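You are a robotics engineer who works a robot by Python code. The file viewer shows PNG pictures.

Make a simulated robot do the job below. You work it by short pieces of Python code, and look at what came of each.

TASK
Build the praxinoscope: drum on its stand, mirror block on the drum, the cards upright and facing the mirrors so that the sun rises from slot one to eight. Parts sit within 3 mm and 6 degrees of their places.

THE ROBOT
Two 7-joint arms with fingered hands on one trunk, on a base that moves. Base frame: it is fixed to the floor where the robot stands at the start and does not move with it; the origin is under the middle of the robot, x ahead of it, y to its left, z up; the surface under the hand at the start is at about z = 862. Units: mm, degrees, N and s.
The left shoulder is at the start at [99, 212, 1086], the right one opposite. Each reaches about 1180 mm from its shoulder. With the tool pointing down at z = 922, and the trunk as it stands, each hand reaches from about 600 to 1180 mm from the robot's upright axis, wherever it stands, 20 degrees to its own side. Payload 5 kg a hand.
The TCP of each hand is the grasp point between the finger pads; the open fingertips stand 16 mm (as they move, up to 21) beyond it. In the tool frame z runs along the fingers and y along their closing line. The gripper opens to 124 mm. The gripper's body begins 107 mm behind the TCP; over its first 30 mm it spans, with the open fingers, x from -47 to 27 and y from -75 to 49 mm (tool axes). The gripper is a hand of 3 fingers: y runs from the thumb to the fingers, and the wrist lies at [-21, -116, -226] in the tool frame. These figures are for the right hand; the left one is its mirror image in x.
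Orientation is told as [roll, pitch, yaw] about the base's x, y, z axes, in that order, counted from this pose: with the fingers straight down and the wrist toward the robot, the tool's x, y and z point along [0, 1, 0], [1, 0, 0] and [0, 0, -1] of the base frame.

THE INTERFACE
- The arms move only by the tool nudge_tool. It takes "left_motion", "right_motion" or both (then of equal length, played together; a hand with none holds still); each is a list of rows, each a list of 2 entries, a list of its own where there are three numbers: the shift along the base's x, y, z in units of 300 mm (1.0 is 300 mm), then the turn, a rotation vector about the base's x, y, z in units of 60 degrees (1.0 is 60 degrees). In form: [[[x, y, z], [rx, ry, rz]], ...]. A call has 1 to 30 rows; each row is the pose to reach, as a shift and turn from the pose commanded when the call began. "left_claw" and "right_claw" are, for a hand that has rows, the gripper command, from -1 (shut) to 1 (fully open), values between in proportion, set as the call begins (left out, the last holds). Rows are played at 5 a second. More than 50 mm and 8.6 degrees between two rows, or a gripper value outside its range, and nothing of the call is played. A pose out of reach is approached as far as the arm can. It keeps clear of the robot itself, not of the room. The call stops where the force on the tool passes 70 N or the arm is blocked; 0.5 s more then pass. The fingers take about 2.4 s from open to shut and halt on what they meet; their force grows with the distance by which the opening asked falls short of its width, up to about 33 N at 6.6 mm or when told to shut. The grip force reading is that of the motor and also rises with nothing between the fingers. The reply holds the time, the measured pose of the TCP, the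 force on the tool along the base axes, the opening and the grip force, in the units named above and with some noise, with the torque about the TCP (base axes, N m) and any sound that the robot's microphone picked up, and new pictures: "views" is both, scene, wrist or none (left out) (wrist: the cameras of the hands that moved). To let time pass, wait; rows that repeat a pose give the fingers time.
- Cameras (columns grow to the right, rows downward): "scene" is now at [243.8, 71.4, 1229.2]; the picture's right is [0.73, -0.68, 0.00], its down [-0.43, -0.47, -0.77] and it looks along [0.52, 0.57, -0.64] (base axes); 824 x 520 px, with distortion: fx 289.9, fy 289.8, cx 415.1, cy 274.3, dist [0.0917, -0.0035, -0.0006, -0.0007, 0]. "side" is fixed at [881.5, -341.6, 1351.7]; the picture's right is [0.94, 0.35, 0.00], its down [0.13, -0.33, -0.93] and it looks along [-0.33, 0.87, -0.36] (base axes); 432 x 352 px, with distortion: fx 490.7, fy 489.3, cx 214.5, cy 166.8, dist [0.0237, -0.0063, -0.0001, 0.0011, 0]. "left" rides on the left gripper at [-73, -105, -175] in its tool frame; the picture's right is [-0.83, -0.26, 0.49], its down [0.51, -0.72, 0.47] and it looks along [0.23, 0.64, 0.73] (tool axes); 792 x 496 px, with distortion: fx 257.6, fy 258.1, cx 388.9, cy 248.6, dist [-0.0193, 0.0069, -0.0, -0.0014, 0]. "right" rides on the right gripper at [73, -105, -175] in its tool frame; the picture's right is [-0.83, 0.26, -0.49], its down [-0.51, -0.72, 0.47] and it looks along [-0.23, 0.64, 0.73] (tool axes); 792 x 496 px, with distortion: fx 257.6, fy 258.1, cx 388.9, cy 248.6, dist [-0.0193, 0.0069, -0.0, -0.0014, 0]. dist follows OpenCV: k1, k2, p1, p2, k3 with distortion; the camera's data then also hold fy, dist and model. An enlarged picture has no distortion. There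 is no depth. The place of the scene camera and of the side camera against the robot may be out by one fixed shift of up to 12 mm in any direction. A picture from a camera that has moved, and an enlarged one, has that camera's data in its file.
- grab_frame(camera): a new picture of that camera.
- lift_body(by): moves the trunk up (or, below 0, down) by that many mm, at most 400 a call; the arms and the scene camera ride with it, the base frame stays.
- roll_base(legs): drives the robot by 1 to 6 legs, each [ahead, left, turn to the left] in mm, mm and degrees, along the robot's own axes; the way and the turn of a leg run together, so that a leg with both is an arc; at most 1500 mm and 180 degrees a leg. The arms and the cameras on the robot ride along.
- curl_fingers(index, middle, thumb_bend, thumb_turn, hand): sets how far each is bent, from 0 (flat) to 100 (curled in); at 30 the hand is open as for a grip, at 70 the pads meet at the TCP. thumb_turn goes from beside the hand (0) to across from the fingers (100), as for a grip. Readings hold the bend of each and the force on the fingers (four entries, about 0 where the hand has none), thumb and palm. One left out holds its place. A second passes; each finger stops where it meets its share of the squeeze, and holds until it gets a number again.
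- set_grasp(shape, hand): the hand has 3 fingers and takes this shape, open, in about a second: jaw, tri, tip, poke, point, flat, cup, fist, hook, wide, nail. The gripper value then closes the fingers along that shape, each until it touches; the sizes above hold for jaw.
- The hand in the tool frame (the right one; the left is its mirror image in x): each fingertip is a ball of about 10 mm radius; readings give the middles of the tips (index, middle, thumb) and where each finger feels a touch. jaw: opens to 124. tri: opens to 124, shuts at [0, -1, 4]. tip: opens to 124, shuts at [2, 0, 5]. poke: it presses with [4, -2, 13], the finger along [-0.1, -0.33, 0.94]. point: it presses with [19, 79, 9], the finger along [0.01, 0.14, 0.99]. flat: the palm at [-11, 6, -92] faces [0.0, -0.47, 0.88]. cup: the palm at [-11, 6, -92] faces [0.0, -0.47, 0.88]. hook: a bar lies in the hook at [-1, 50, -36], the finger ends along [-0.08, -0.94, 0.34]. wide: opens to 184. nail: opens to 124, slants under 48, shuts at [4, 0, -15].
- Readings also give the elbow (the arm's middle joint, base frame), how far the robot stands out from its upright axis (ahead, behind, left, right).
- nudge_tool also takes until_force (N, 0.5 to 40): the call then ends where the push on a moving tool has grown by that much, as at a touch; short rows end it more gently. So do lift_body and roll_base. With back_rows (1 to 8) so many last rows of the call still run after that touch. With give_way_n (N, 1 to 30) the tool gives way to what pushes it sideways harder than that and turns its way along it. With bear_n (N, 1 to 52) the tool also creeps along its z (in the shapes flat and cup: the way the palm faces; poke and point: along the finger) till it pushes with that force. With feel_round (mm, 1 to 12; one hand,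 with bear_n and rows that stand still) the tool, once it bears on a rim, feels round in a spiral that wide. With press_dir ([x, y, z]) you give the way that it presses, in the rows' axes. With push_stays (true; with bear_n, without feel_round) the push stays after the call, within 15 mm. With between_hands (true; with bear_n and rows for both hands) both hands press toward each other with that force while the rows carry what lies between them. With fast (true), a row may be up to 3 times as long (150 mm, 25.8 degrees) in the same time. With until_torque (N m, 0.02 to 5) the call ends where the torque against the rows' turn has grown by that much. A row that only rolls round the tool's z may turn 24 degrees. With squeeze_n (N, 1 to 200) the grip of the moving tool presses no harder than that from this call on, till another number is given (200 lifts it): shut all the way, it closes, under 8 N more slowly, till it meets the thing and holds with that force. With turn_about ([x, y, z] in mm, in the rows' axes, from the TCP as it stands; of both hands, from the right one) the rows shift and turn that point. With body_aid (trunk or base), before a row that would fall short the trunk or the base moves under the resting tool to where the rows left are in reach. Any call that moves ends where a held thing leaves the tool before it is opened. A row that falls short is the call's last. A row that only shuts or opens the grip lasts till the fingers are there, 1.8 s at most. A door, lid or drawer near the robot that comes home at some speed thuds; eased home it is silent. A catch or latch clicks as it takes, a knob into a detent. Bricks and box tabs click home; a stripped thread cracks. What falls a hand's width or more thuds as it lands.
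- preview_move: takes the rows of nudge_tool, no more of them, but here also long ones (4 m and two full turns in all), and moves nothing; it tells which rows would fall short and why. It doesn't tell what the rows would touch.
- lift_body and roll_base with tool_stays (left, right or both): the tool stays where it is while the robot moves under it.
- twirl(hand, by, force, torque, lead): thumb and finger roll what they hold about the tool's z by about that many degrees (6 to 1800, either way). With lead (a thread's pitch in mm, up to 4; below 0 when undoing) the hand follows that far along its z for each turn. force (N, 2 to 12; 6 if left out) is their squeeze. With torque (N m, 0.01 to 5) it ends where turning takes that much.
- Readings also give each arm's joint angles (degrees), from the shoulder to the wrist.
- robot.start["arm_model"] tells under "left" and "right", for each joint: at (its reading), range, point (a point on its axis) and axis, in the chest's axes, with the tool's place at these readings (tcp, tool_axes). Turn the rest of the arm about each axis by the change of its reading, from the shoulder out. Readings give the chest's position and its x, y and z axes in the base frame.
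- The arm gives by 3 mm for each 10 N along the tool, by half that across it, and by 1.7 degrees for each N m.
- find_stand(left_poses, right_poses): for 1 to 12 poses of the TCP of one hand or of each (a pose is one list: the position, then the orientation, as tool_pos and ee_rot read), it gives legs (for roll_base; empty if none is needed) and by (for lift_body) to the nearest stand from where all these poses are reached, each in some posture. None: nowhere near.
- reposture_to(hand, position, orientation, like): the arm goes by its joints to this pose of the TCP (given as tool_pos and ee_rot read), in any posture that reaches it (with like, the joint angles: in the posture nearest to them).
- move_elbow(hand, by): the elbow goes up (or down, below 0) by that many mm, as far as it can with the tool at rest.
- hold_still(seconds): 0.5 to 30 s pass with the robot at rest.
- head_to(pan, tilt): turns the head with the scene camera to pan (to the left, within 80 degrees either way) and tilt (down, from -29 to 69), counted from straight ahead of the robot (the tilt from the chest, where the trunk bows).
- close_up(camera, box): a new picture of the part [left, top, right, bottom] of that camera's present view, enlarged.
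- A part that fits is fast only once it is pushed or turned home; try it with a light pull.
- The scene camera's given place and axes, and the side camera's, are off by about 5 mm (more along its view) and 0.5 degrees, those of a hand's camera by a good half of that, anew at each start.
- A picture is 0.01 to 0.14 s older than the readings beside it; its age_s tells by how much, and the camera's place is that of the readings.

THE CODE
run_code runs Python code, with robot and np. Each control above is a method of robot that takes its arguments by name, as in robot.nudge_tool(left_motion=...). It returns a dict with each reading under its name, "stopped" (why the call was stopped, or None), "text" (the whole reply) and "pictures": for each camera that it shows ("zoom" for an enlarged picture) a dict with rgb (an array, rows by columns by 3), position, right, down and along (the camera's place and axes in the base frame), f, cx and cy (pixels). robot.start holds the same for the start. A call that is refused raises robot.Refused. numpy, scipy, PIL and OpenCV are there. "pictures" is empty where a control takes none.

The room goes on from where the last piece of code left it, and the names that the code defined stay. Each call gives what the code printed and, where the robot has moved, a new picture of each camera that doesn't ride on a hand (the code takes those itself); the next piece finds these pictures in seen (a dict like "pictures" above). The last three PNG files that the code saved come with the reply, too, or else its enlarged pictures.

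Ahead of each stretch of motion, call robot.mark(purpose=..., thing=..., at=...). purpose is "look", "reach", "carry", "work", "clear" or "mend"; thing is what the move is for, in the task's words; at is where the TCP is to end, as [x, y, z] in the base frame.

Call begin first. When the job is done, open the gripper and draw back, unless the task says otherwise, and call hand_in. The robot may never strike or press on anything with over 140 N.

Request:
begin()

```text
The code runs in /workdir/runs/start0.
clock: 0.0
left_tool_pos: [436.4, 677.9, 1169.2]
left_ee_rot: [0.0, 0.1, 0.0]
left_wrist_force: [0.6, 0.1, 0.2]
left_torque: [-0.01, 0.03, 0.03]
left_gripper_width: 123.3
left_grip_force: 0.0
left_shape: jaw
left_bend: [30.0, 30.0, 30.0, 97.0]
left_finger forces: [0.0, 0.0, 0.0, 0.0, 0.0, 0.0]
left_fingertips: [[-8.5, 70.8, 3.7], [16.3, 70.9, 5.7], [0.3, -71.5, 2.1]]
left_joint angles: [23.3, 77.5, 71.8, 104.8, 87.4, -112.5, 3.1]
left_elbow: [97.3, 687.1, 1016.1]
right_tool_pos: [825.0, 110.0, 1174.1]
right_ee_rot: [0.0, 0.0, -0.1]
right_wrist_force: [-0.3, 0.0, -0.1]
right_torque: [0.01, 0.01, 0.05]
right_gripper_width: 123.7
right_grip_force: 0.0
right_shape: jaw
right_bend: [30.0, 30.0, 30.0, 97.0]
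right_finger forces: [0.0, 0.0, 0.0, 0.1, 0.0, 0.0]
right_fingertips: [[9.5, 70.6, 4.5], [-15.8, 72.6, 5.2], [0.1, -72.7, 1.8]]
right_joint angles: [146.4, 14.1, -79.8, 80.5, -107.0, 93.0, -115.5]
right_elbow: [540.5, -293.4, 1255.9]
trunk travel left (down, up): [-275.0, 288.0]
robot x, y, heading: [2.0, 1.3, 0.1]
stands out: [920.0, 297.0, 786.0, 378.0]
chest position: [82.3, -0.1, 1098.5]
chest axes: [[0.8074, 0.0, -0.59], [0.0, 1.0, 0.0], [0.59, 0.0, 0.8074]]
head pan, tilt: [47.3, 39.6]
at 0 s; pictures: scene, side
```

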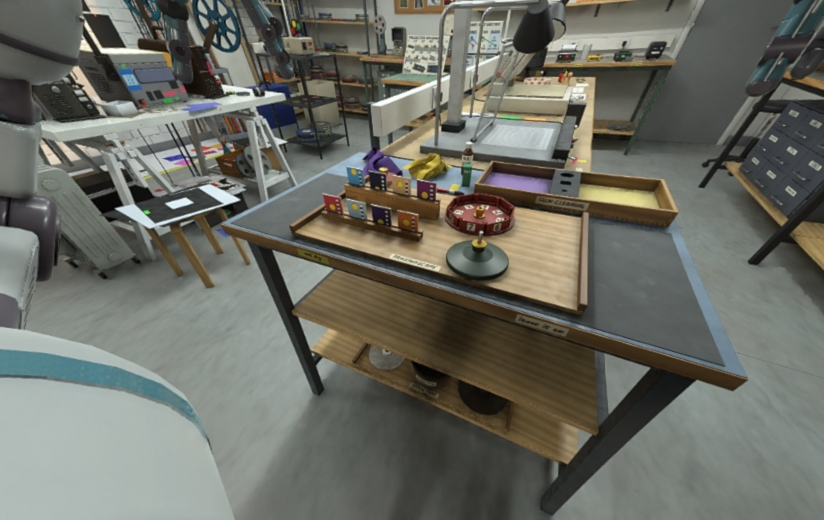

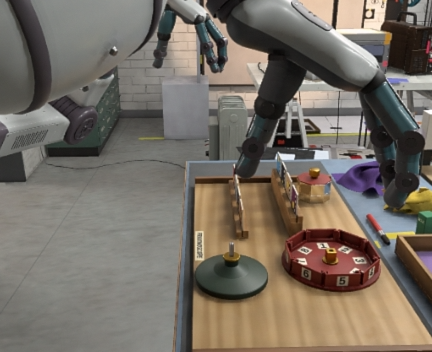

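```python
import json
print(robot.start.keys())
for k,v in robot.start['pictures'].items():
    print(k,{kk:(vv if kk!='rgb' else vv.shape) for kk,vv in v.items()})
print(robot.start['arm_model'])
r1=robot.close_up(camera='scene',box=[300,150,440,250])
r2=robot.close_up(camera='scene',box=[420,180,540,290])
r3=robot.close_up(camera='side',box=[180,140,400,310])
print(r1['text']);print({k:v for k,v in r1['pictures']['zoom'].items() if k!='rgb'})
```

```text
dict_keys(['stopped', 'text', 'clock', 'left_tool_pos', 'left_ee_rot', 'left_wrist_force', 'left_torque', 'left_gripper_width', 'left_grip_force', 'left_shape', 'left_bend', 'left_finger forces', 'left_fingertips', 'left_joint angles', 'left_elbow', 'right_tool_pos', 'right_ee_rot', 'right_wrist_force', 'right_torque', 'right_gripper_width', 'right_grip_force', 'right_shape', 'right_bend', 'right_finger forces', 'right_fingertips', 'right_joint angles', 'right_elbow', 'trunk travel left (down, up)', 'robot x, y, heading', 'stands out', 'chest position', 'chest axes', 'head pan, tilt', 'pictures', 'arm_model'])
scene {'position': array([ 243.8,   71.4, 1229.2]), 'right': array([ 0.7346, -0.6785,  0.    ]), 'down': array([-0.4329, -0.4686, -0.7701]), 'along': array([ 0.5225,  0.5657, -0.6379]), 'f': 289.9, 'cx': 415.1, 'cy': 274.3, 'fy': 289.8, 'dist': array([ 0.0917, -0.0035, -0.0006, -0.0007,  0.    ]), 'model': 'radial', 'age_s': 0.099, 'rgb': (520, 824, 3)}
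right {'position': array([ 719.8,  185.7, 1348.3]), 'right': array([ 0.2627, -0.8299,  0.4923]), 'down': array([-0.7214, -0.5077, -0.471 ]), 'along': array([ 0.6408, -0.2313, -0.7321]), 'f': 257.6, 'cx': 388.9, 'cy': 248.6, 'fy': 258.1, 'dist': array([-0.0193,  0.0069, -0.    , -0.0014,  0.    ]), 'model': 'radial', 'age_s': 0.133, 'rgb': (496, 792, 3)}
left {'position': array([ 331.4,  604.3, 1346.4]), 'right': array([-0.2634, -0.8299, -0.4918]), 'down': array([-0.7223,  0.5076, -0.4698]), 'along': array([ 0.6395,  0.2315, -0.7332]), 'f': 257.6, 'cx': 388.9, 'cy': 248.6, 'fy': 258.1, 'dist': array([-0.0193,  0.0069, -0.    , -0.0014,  0.    ]), 'model': 'radial', 'age_s': 0.119, 'rgb': (496, 792, 3)}
side {'position': array([ 881.5, -341.6, 1351.7]), 'right': array([0.936, 0.352, 0.   ]), 'down': array([ 0.1255, -0.3335, -0.9344]), 'along': array([-0.3289,  0.8745, -0.3563]), 'f': 490.7, 'cx': 214.5, 'cy': 166.8, 'fy': 489.3, 'dist': array([ 0.0237, -0.0063, -0.0001,  0.0011,  0.    ]), 'model': 'radial', 'age_s': 0.108, 'rgb': (352, 432, 3)}
{'left': {'at': [23.31, 77.52, 71.83, 104.76, 87.35, -112.54, 3.1], 'range': [[-66.0, 170.0], [-23.0, 147.0], [-147.0, 147.0], [2.0, 144.0], [-164.0, 164.0], [-115.0, 115.0], [-172.0, 172.0]], 'point': [[20.0, 127.9, 0.0], [20.0, 211.7, 0.0], [32.3, 351.9, -28.5], [58.0, 686.2, -59.9], [46.1, 714.9, 82.5], [16.2, 699.8, 381.0], [68.8, 699.8, 365.0]], 'axis': [[0.0, -1.0, 0.0], [0.9184, 0.0, 0.3958], [-0.0855, -0.9764, 0.1984], [0.9931, -0.0674, 0.0963], [0.0998, 0.0502, -0.9937], [-0.0162, -0.9985, -0.0521], [-0.9572, 0.0004, 0.2896]], 'slides': [False, False, False, False, False, False, False], 'tcp': [242.7, 678.4, 267.2], 'tool_axes': [[0.0005, 1.0, 0.0003], [0.8073, -0.0006, 0.5901], [0.5901, -0.0001, -0.8073]]}, 'right': {'at':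 [146.42, 14.07, -79.78, 80.45, -107.02, 93.05, -115.54], 'range': [[-66.0, 170.0], [-23.0, 147.0], [-147.0, 147.0], [2.0, 144.0], [-164.0, 164.0], [-115.0, 115.0], [-172.0, 172.0]], 'point': [[20.0, -128.0, 0.0], [20.0, -211.7, 0.0], [97.0, -246.6, 116.0], [276.1, -293.8, 397.3], [305.6, -180.7, 484.5], [327.8, 89.9, 612.9], [380.4, 89.9, 596.9]], 'axis': [[0.0, -1.0, 0.0], [0.8331, 0.0, -0.5532], [0.5366, -0.2431, 0.8081], [-0.8437, -0.1722, 0.5084], [0.0737, 0.9011, 0.4274], [-0.2615, 0.431, -0.8636], [0.9571, 0.0001, -0.2897]], 'slides': [False, False, False, False, False, False, False], 'tcp': [554.3, 111.2, 499.1], 'tool_axes': [[-0.0001, 1.0, 0.0], [0.8074, 0.0001, 0.59], [0.59, 0.0001, -0.8074]]}}
5.26 times; it has an f, cx and cy of its own
{'position': array([ 243.8,   71.4, 1229.2]), 'right': array([ 0.7346, -0.6785,  0.    ]), 'down': array([-0.4329, -0.4686, -0.7701]), 'along': array([ 0.5225,  0.5657, -0.6379]), 'f': 1525.5, 'cx': 644.8, 'cy': 643.1, 'age_s': 0.099}
at 0 s; pictures: 002_zoom.png, 003_zoom.png, 004_zoom.png
```

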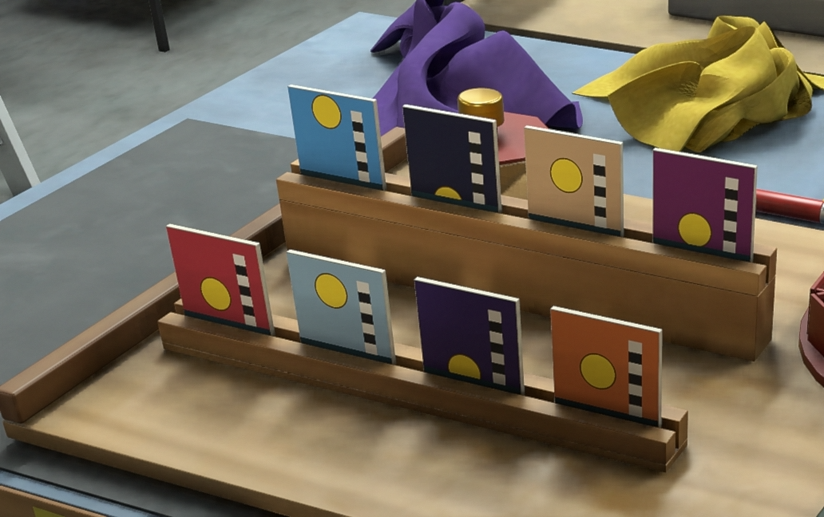

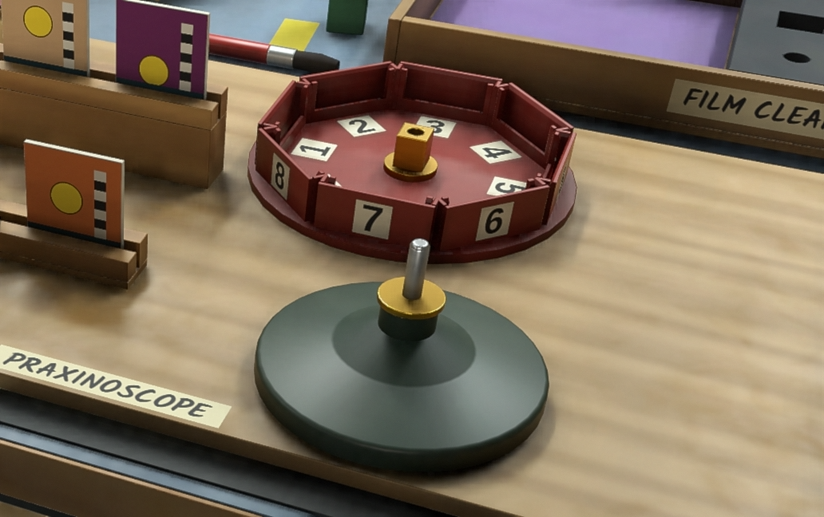

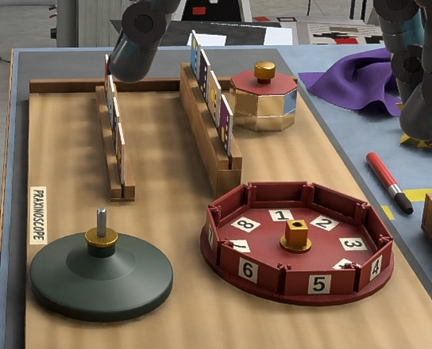

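```python
from PIL import Image
import cv2
def save(p,name,scale=1):
    im=Image.fromarray(p['rgb'].astype(np.uint8))
    if scale!=1: im=im.resize((int(im.width*scale),int(im.height*scale)),Image.LANCZOS)
    im.save(name)
R=robot.grab_frame(camera='right'); L=robot.grab_frame(camera='left')
save(R['pictures']['right'],'r0.png',1.5); save(L['pictures']['left'],'l0.png',1.5)
z=robot.close_up(camera='side',box=[275,215,395,305]); save(z['pictures']['zoom'],'z.png',2)
```

```text
at 0 s; pictures: r0.png, l0.png, z.png
```

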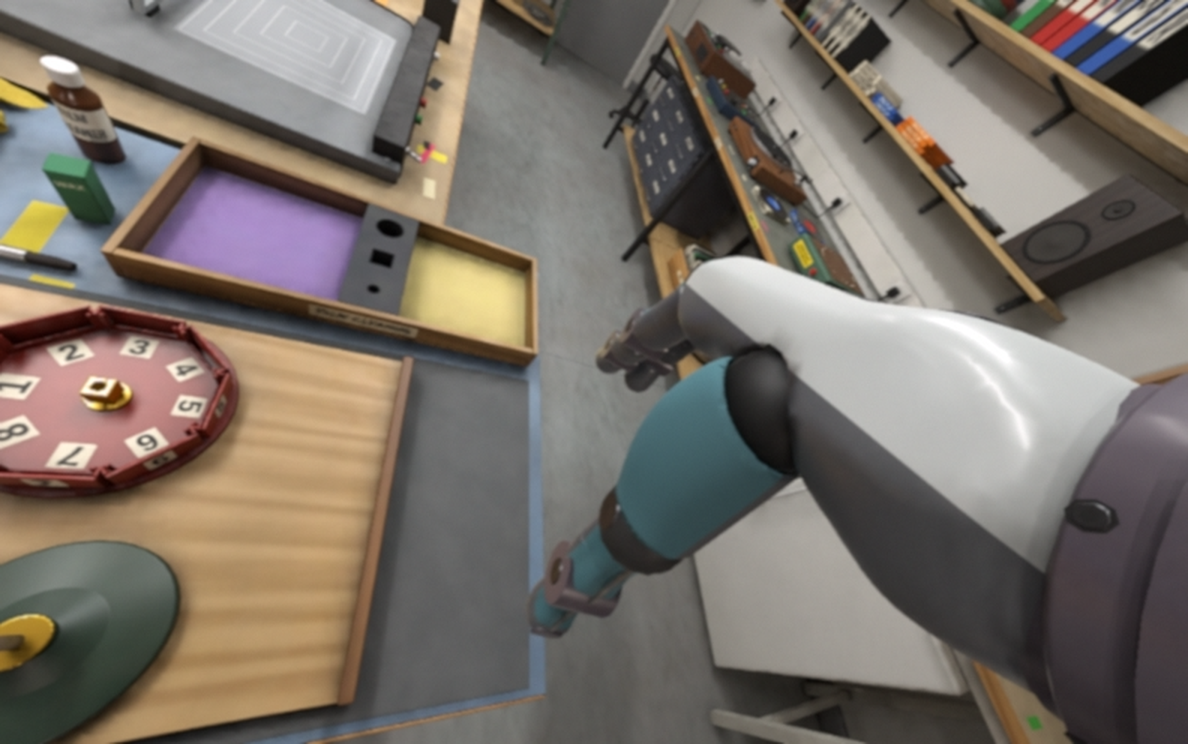

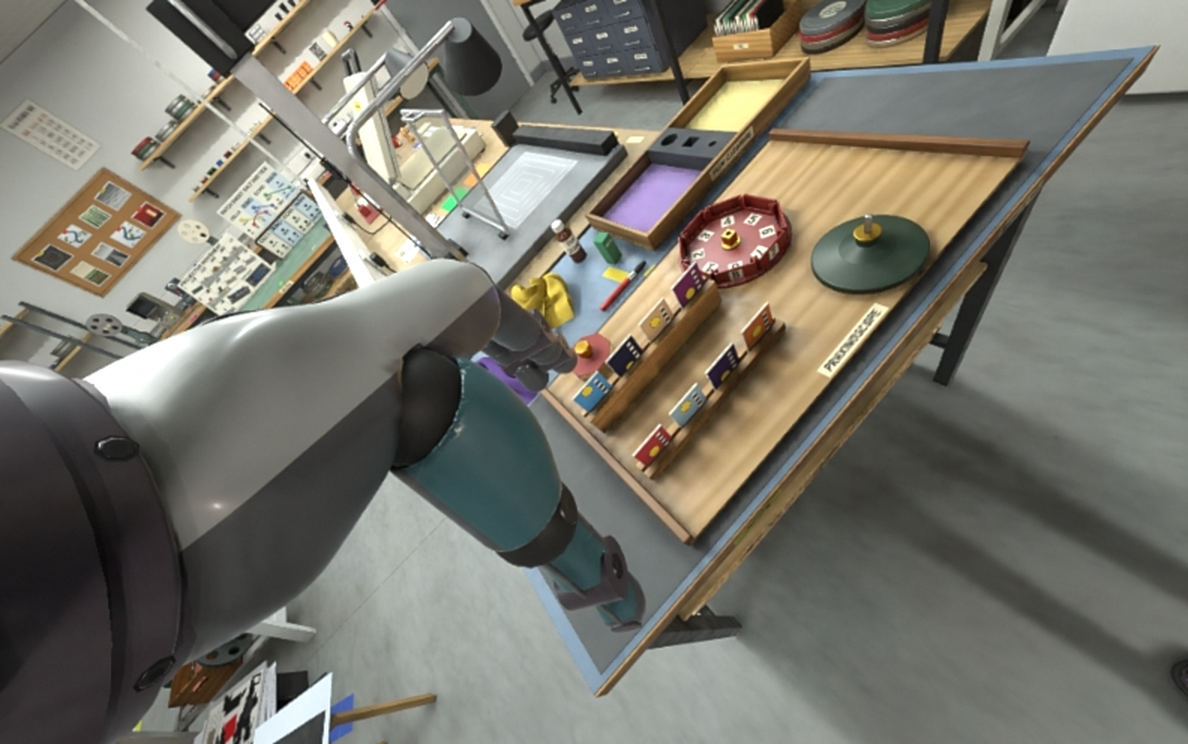

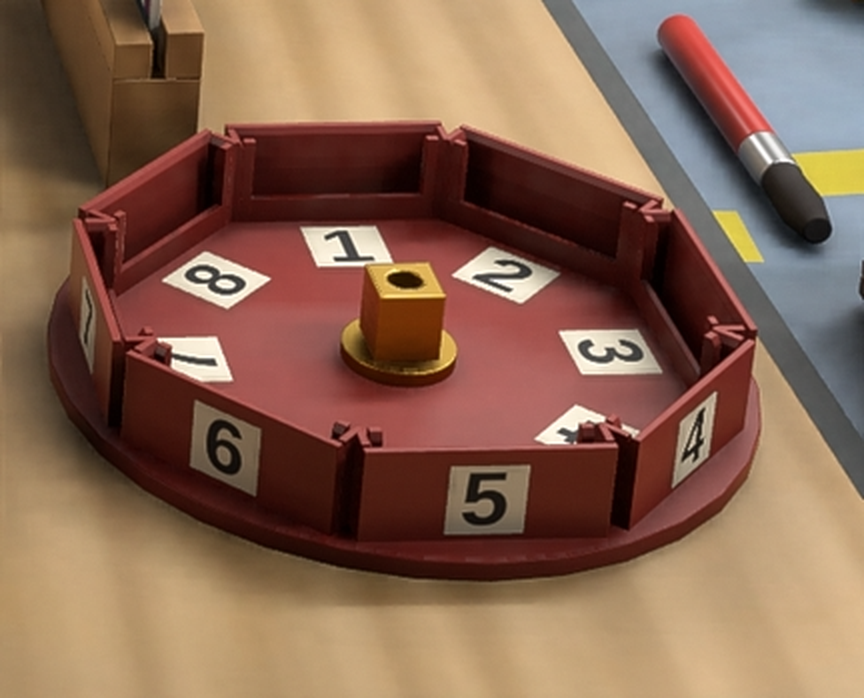

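```python
import pickle
Z={}
def zoom(cam,cx,cy,w=None,name=None,scale=1):
    W,H={'scene':(824,520),'side':(432,352),'left':(792,496),'right':(792,496)}[cam]
    if w is None: w=W/6
    h=w*H/W
    l=min(max(cx-w/2,0),W-w); t=min(max(cy-h/2,0),H-h)
    z=robot.close_up(camera=cam,box=[l,t,l+w,t+h])
    p=z['pictures']['zoom']; p['cam']=cam
    if name:
        Z[name]=p; save(p,name+'.png',scale)
    return p
def ray(p,u,v):
    fy=p.get('fy',p['f'])
    if 'dist' in p:
        K=np.array([[p['f'],0,p['cx']],[0,fy,p['cy']],[0,0,1]])
        x,y=cv2.undistortPoints(np.array([[[u,v]]],float),K,np.array(p['dist']))[0,0]
    else:
        x=(u-p['cx'])/p['f']; y=(v-p['cy'])/fy
    d=x*np.array(p['right'])+y*np.array(p['down'])+np.array(p['along'])
    return np.array(p['position'],float),d/np.linalg.norm(d)
def proj(p,X):
    X=np.atleast_2d(np.array(X,float))-p['position']
    x=X@p['right']/(X@p['along']); y=X@p['down']/(X@p['along'])
    if 'dist' in p:
        k1,k2,p1,p2,k3=p['dist']; r2=x*x+y*y; s=1+k1*r2+k2*r2**2+k3*r2**3
        x,y=x*s+2*p1*x*y+p2*(r2+2*x*x), y*s+p1*(r2+2*y*y)+2*p2*x*y
    return np.stack([p['f']*x+p['cx'],p.get('fy',p['f'])*y+p['cy']],1)
def tri(obs):
    A=np.zeros((3,3));b=np.zeros(3);rs=[]
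    for p,u,v in obs:
        o,d=ray(p,u,v);M=np.eye(3)-np.outer(d,d);A+=M;b+=M@o;rs.append((o,M))
    X=np.linalg.solve(A,b)
    return X,[round(float(np.linalg.norm(M@(X-o))),1) for o,M in rs]
def onz(p,u,v,z):
    o,d=ray(p,u,v);return o+d*(z-o[2])/d[2]
zoom('right',75,265,190,'r_drum',1.5)
zoom('left',490,162,None,'l_drum',1.5)
zoom('scene',480,213,None,'s_drum',1.5)
for k in Z: print(k,{a:b for a,b in Z[k].items() if a!='rgb'})
```

```text
r_drum {'position': array([ 719.8,  185.7, 1348.3]), 'right': array([ 0.2627, -0.8299,  0.4923]), 'down': array([-0.7214, -0.5077, -0.471 ]), 'along': array([ 0.6408, -0.2313, -0.7321]), 'f': 1069.2, 'cx': 1619.7, 'cy': 180.4, 'age_s': 0.133, 'cam': 'right'}
l_drum {'position': array([ 331.4,  604.3, 1346.4]), 'right': array([-0.2634, -0.8299, -0.4918]), 'down': array([-0.7223,  0.5076, -0.4698]), 'along': array([ 0.6395,  0.2315, -0.7332]), 'f': 1520.3, 'cx': -207.7, 'cy': 763.9, 'age_s': 0.119, 'cam': 'left'}
s_drum {'position': array([ 243.8,   71.4, 1229.2]), 'right': array([ 0.7346, -0.6785,  0.    ]), 'down': array([-0.4329, -0.4686, -0.7701]), 'along': array([ 0.5225,  0.5657, -0.6379]), 'f': 1749.5, 'cx': 27.3, 'cy': 623.8, 'age_s': 0.099, 'cam': 'scene'}
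at 0 s; pictures: r_drum.png, l_drum.png, s_drum.png
```

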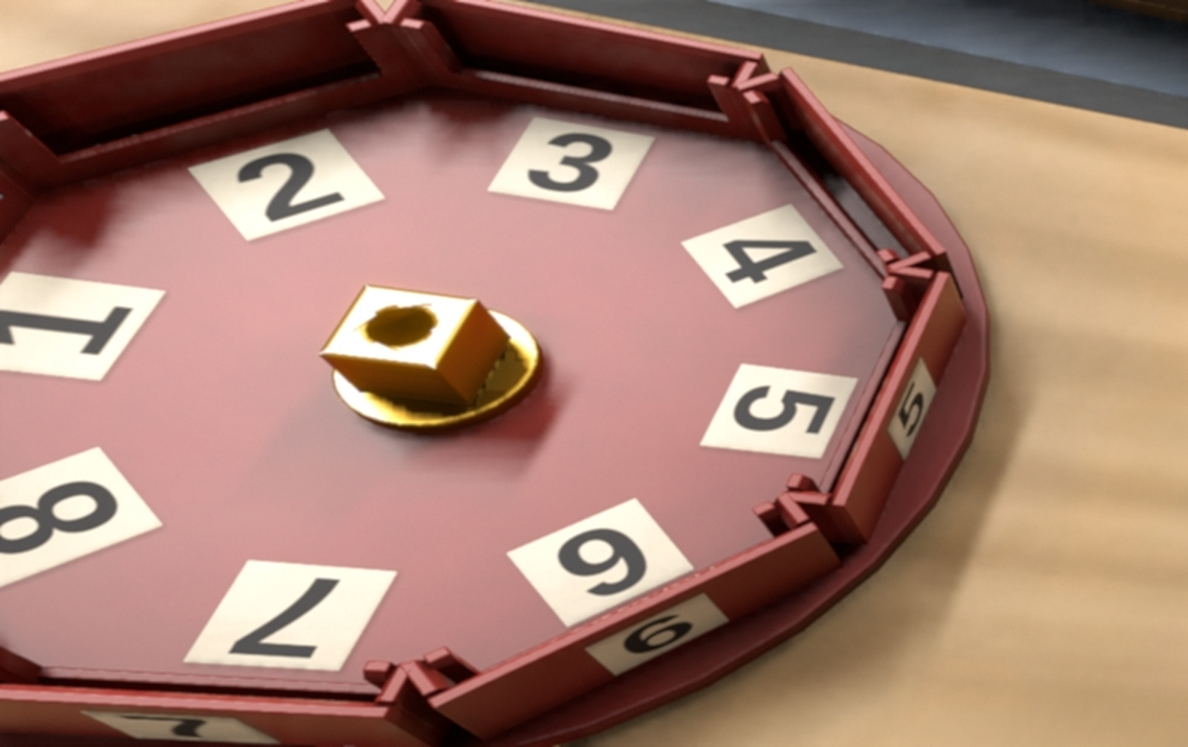

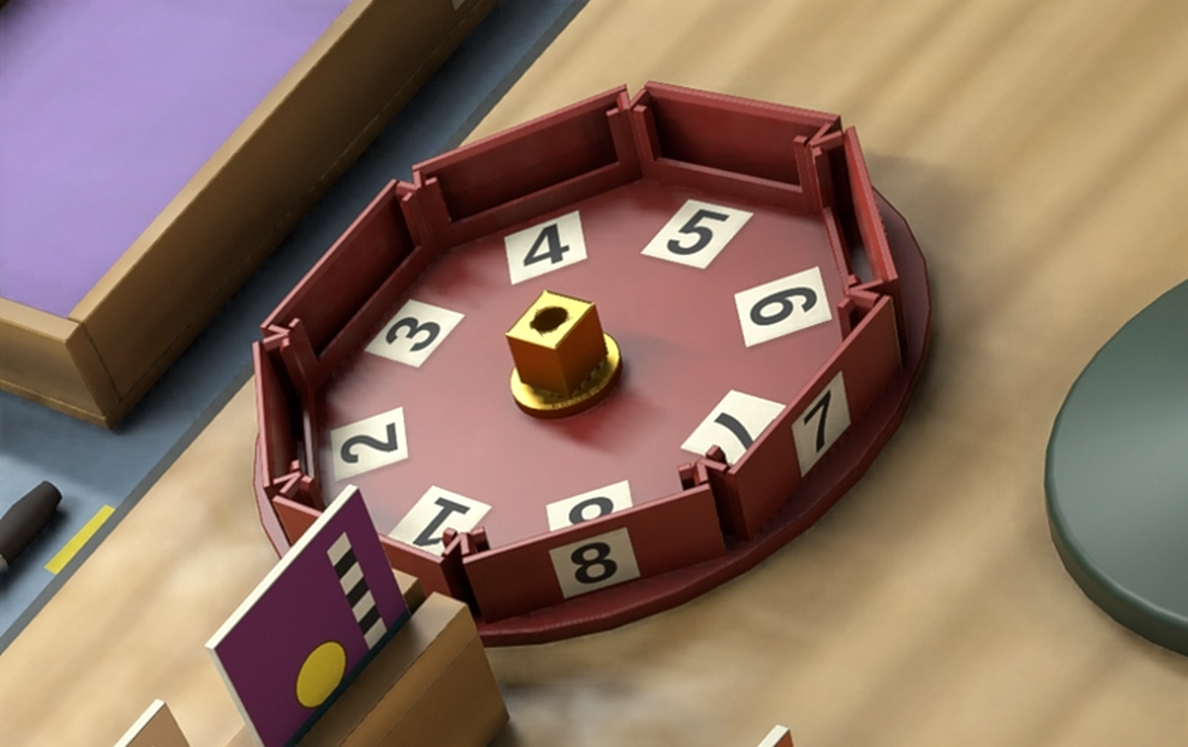

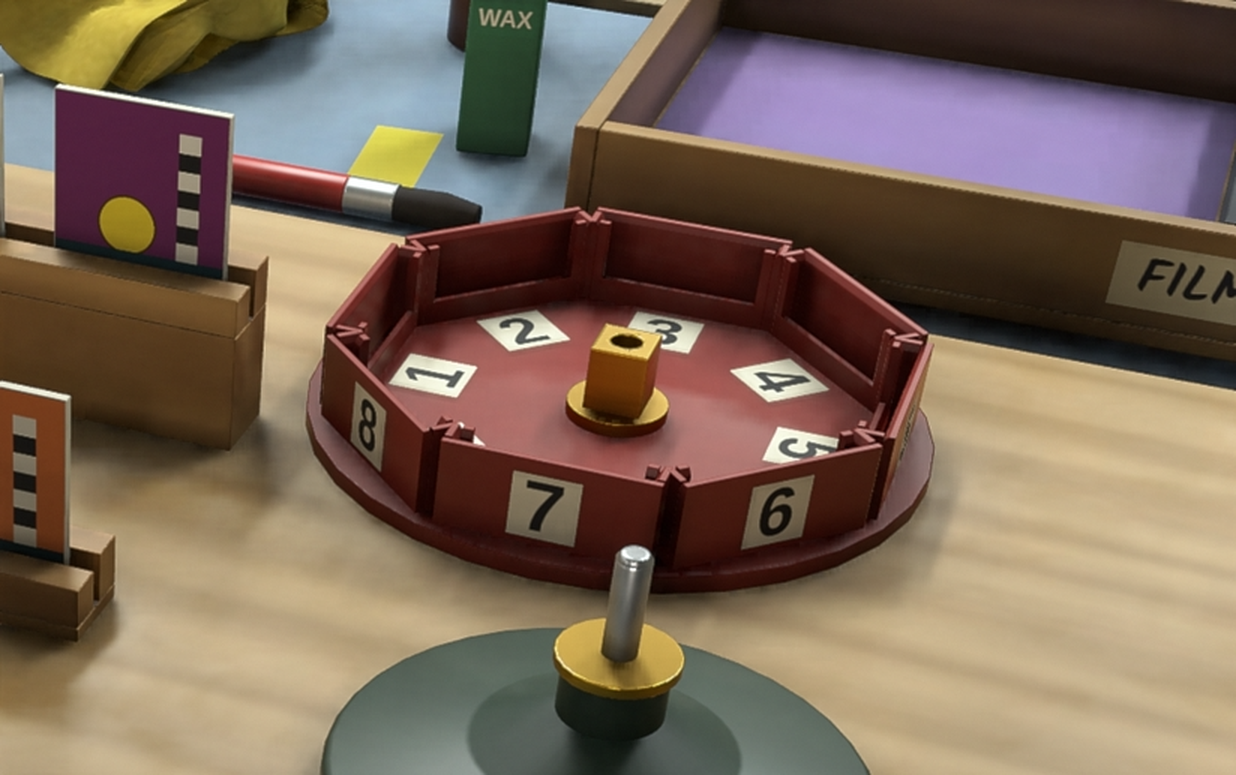

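```python
zoom('right',60,425,190,'r_stand',1.5)
zoom('left',580,165,None,'l_stand',1.5)
zoom('side',231,266,80,'d_stand',2)
```

```text
at 0 s; pictures: r_stand.png, l_stand.png, d_stand.png
```

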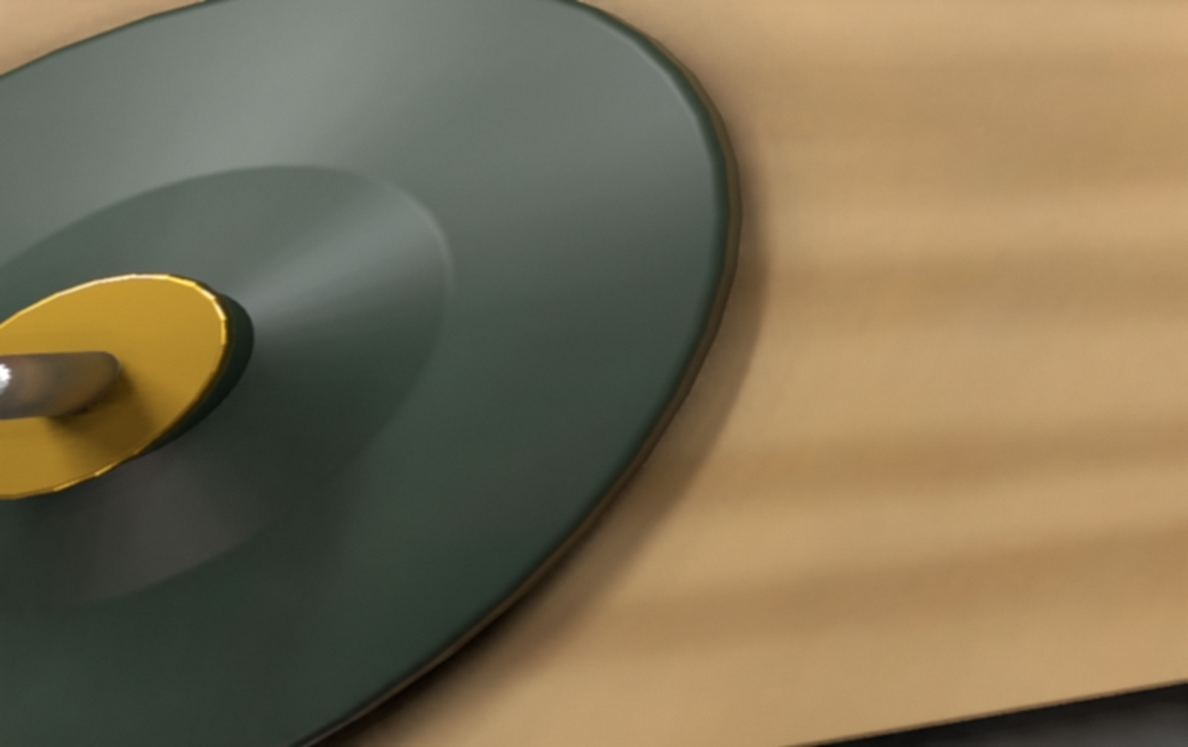

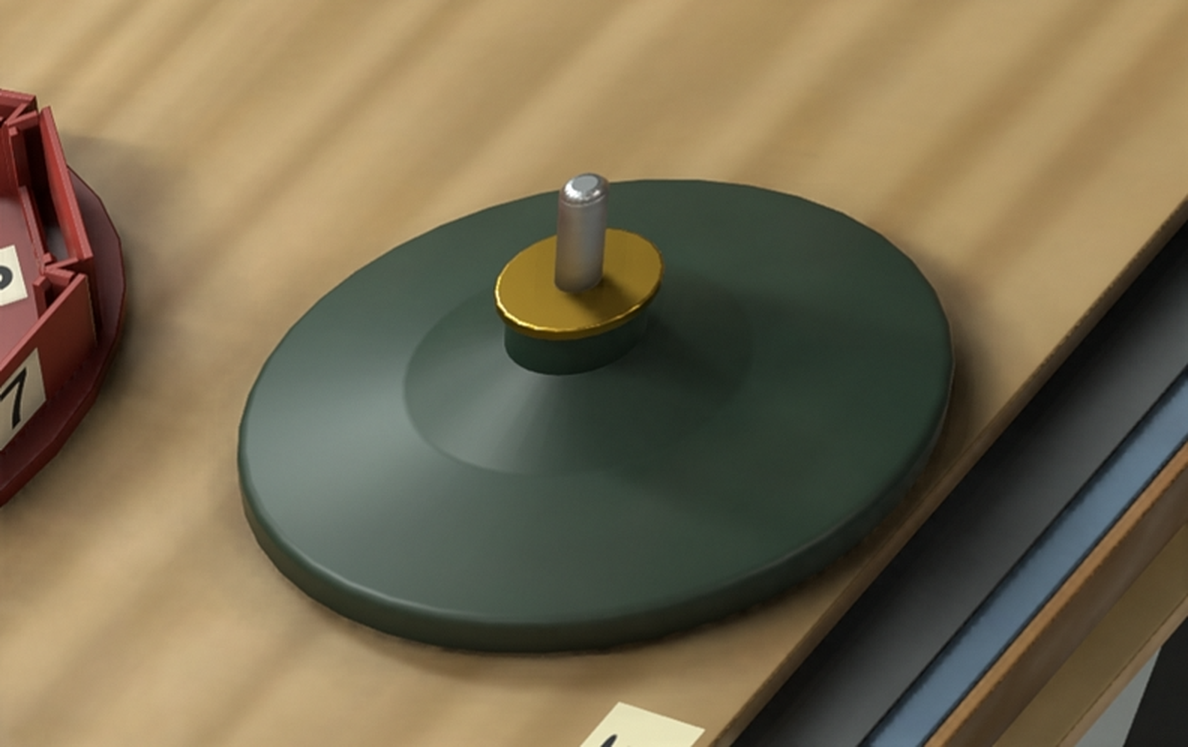

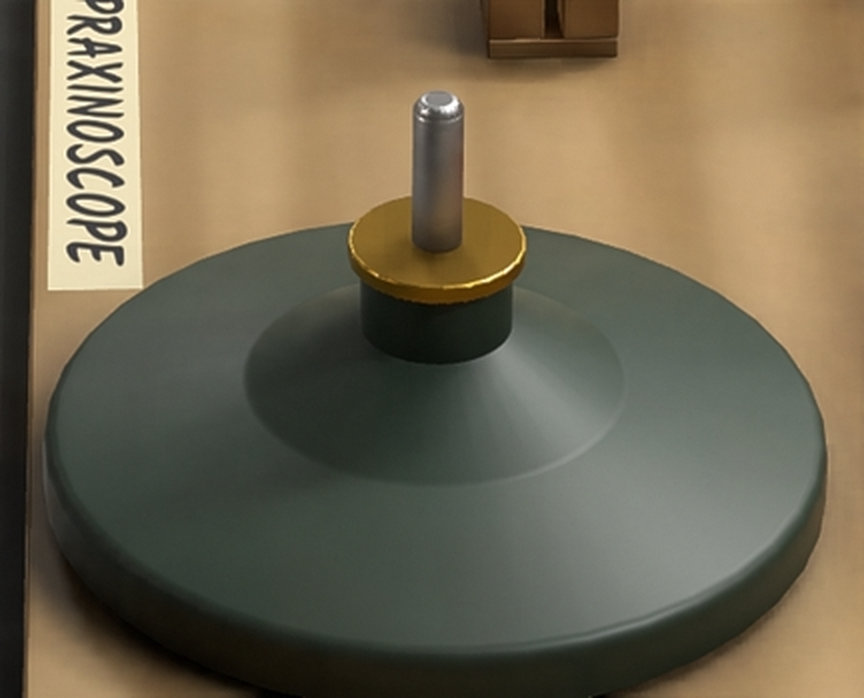

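```python
zoom('side',312,185,72,'d_mirror',2)
zoom('left',405,245,None,'l_mirror',1.5)
zoom('side',331,260,108,'d_drum',2.5)
```

```text
at 0 s; pictures: d_mirror.png, l_mirror.png, d_drum.png
```

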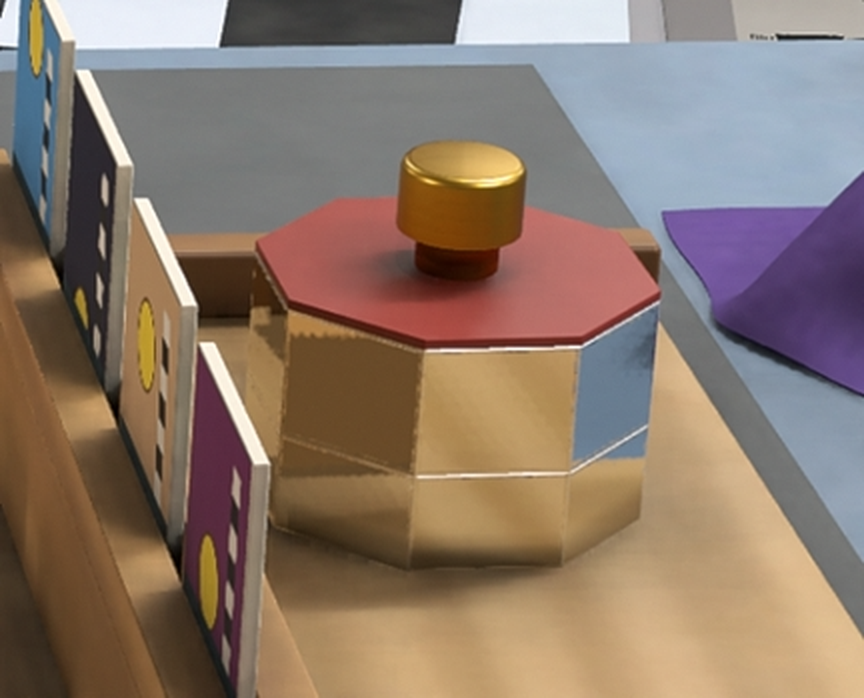

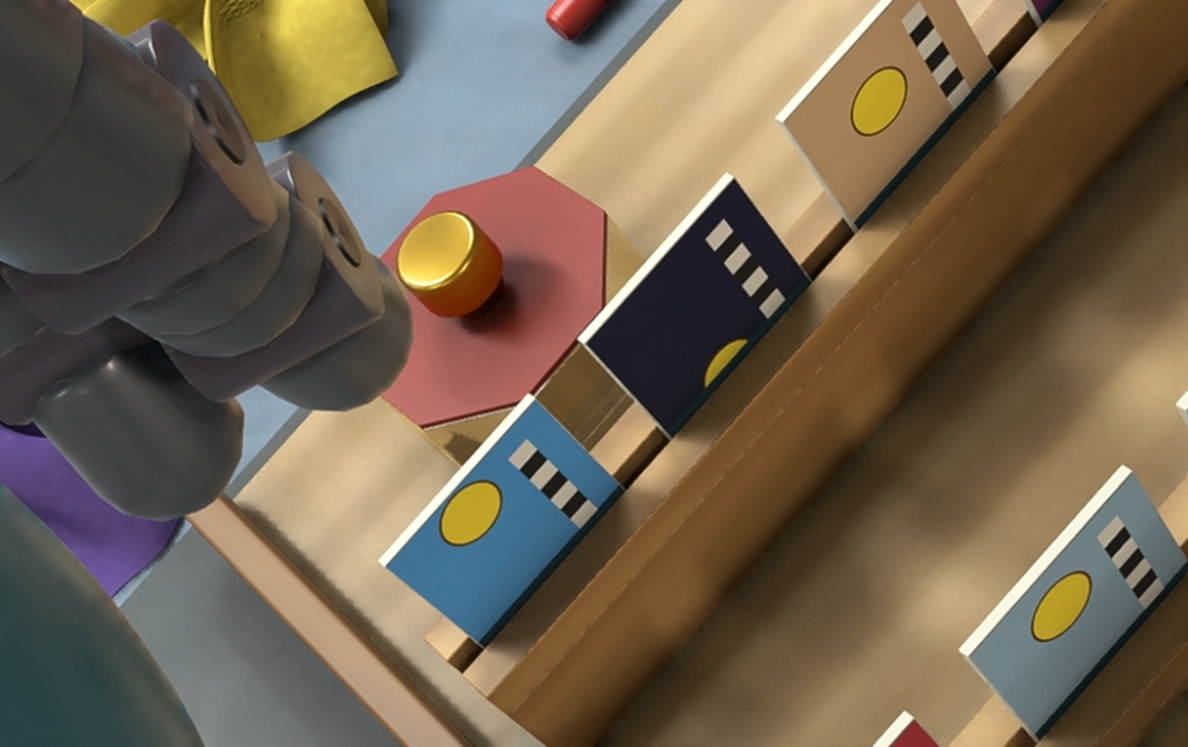

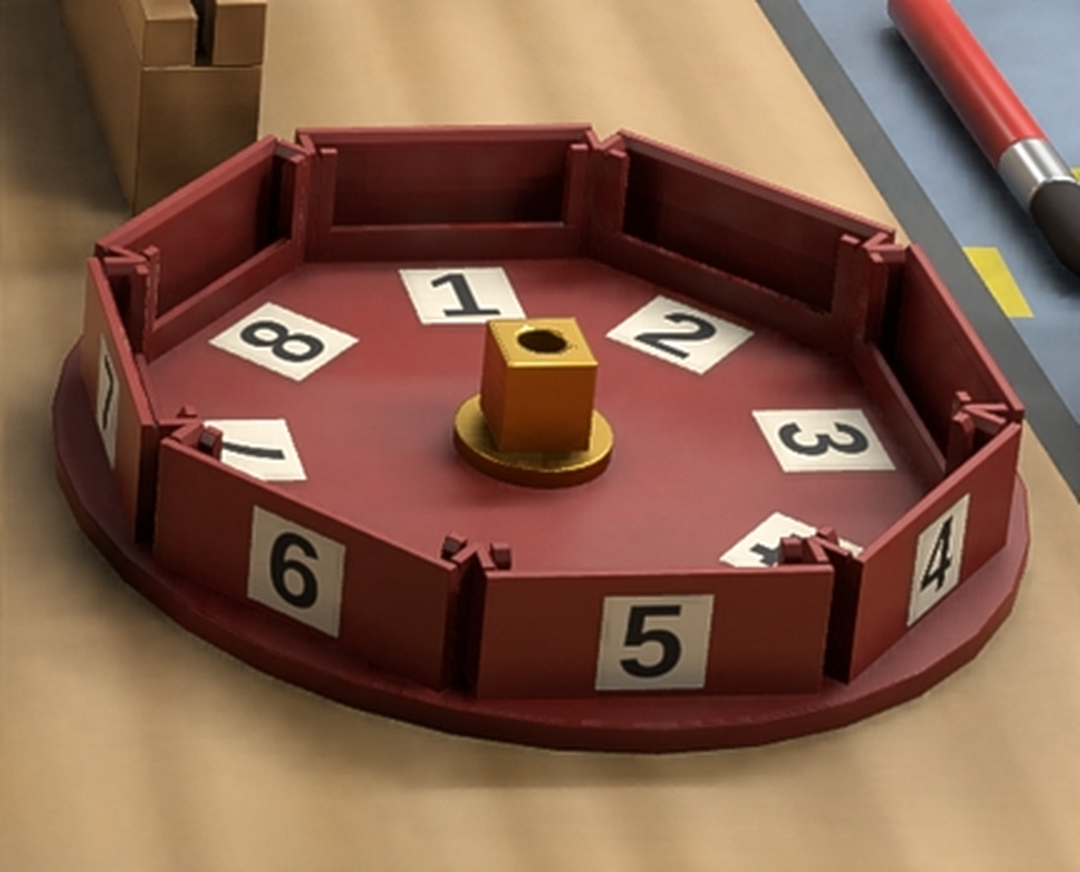

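```python
zoom('scene',380,203,None,'s_cards',1.5)
zoom('left',470,258,190,'l_cards',1.5)
zoom('side',265,195,110,'d_cards',2.5)
```

```text
at 0 s; pictures: s_cards.png, l_cards.png, d_cards.png
```

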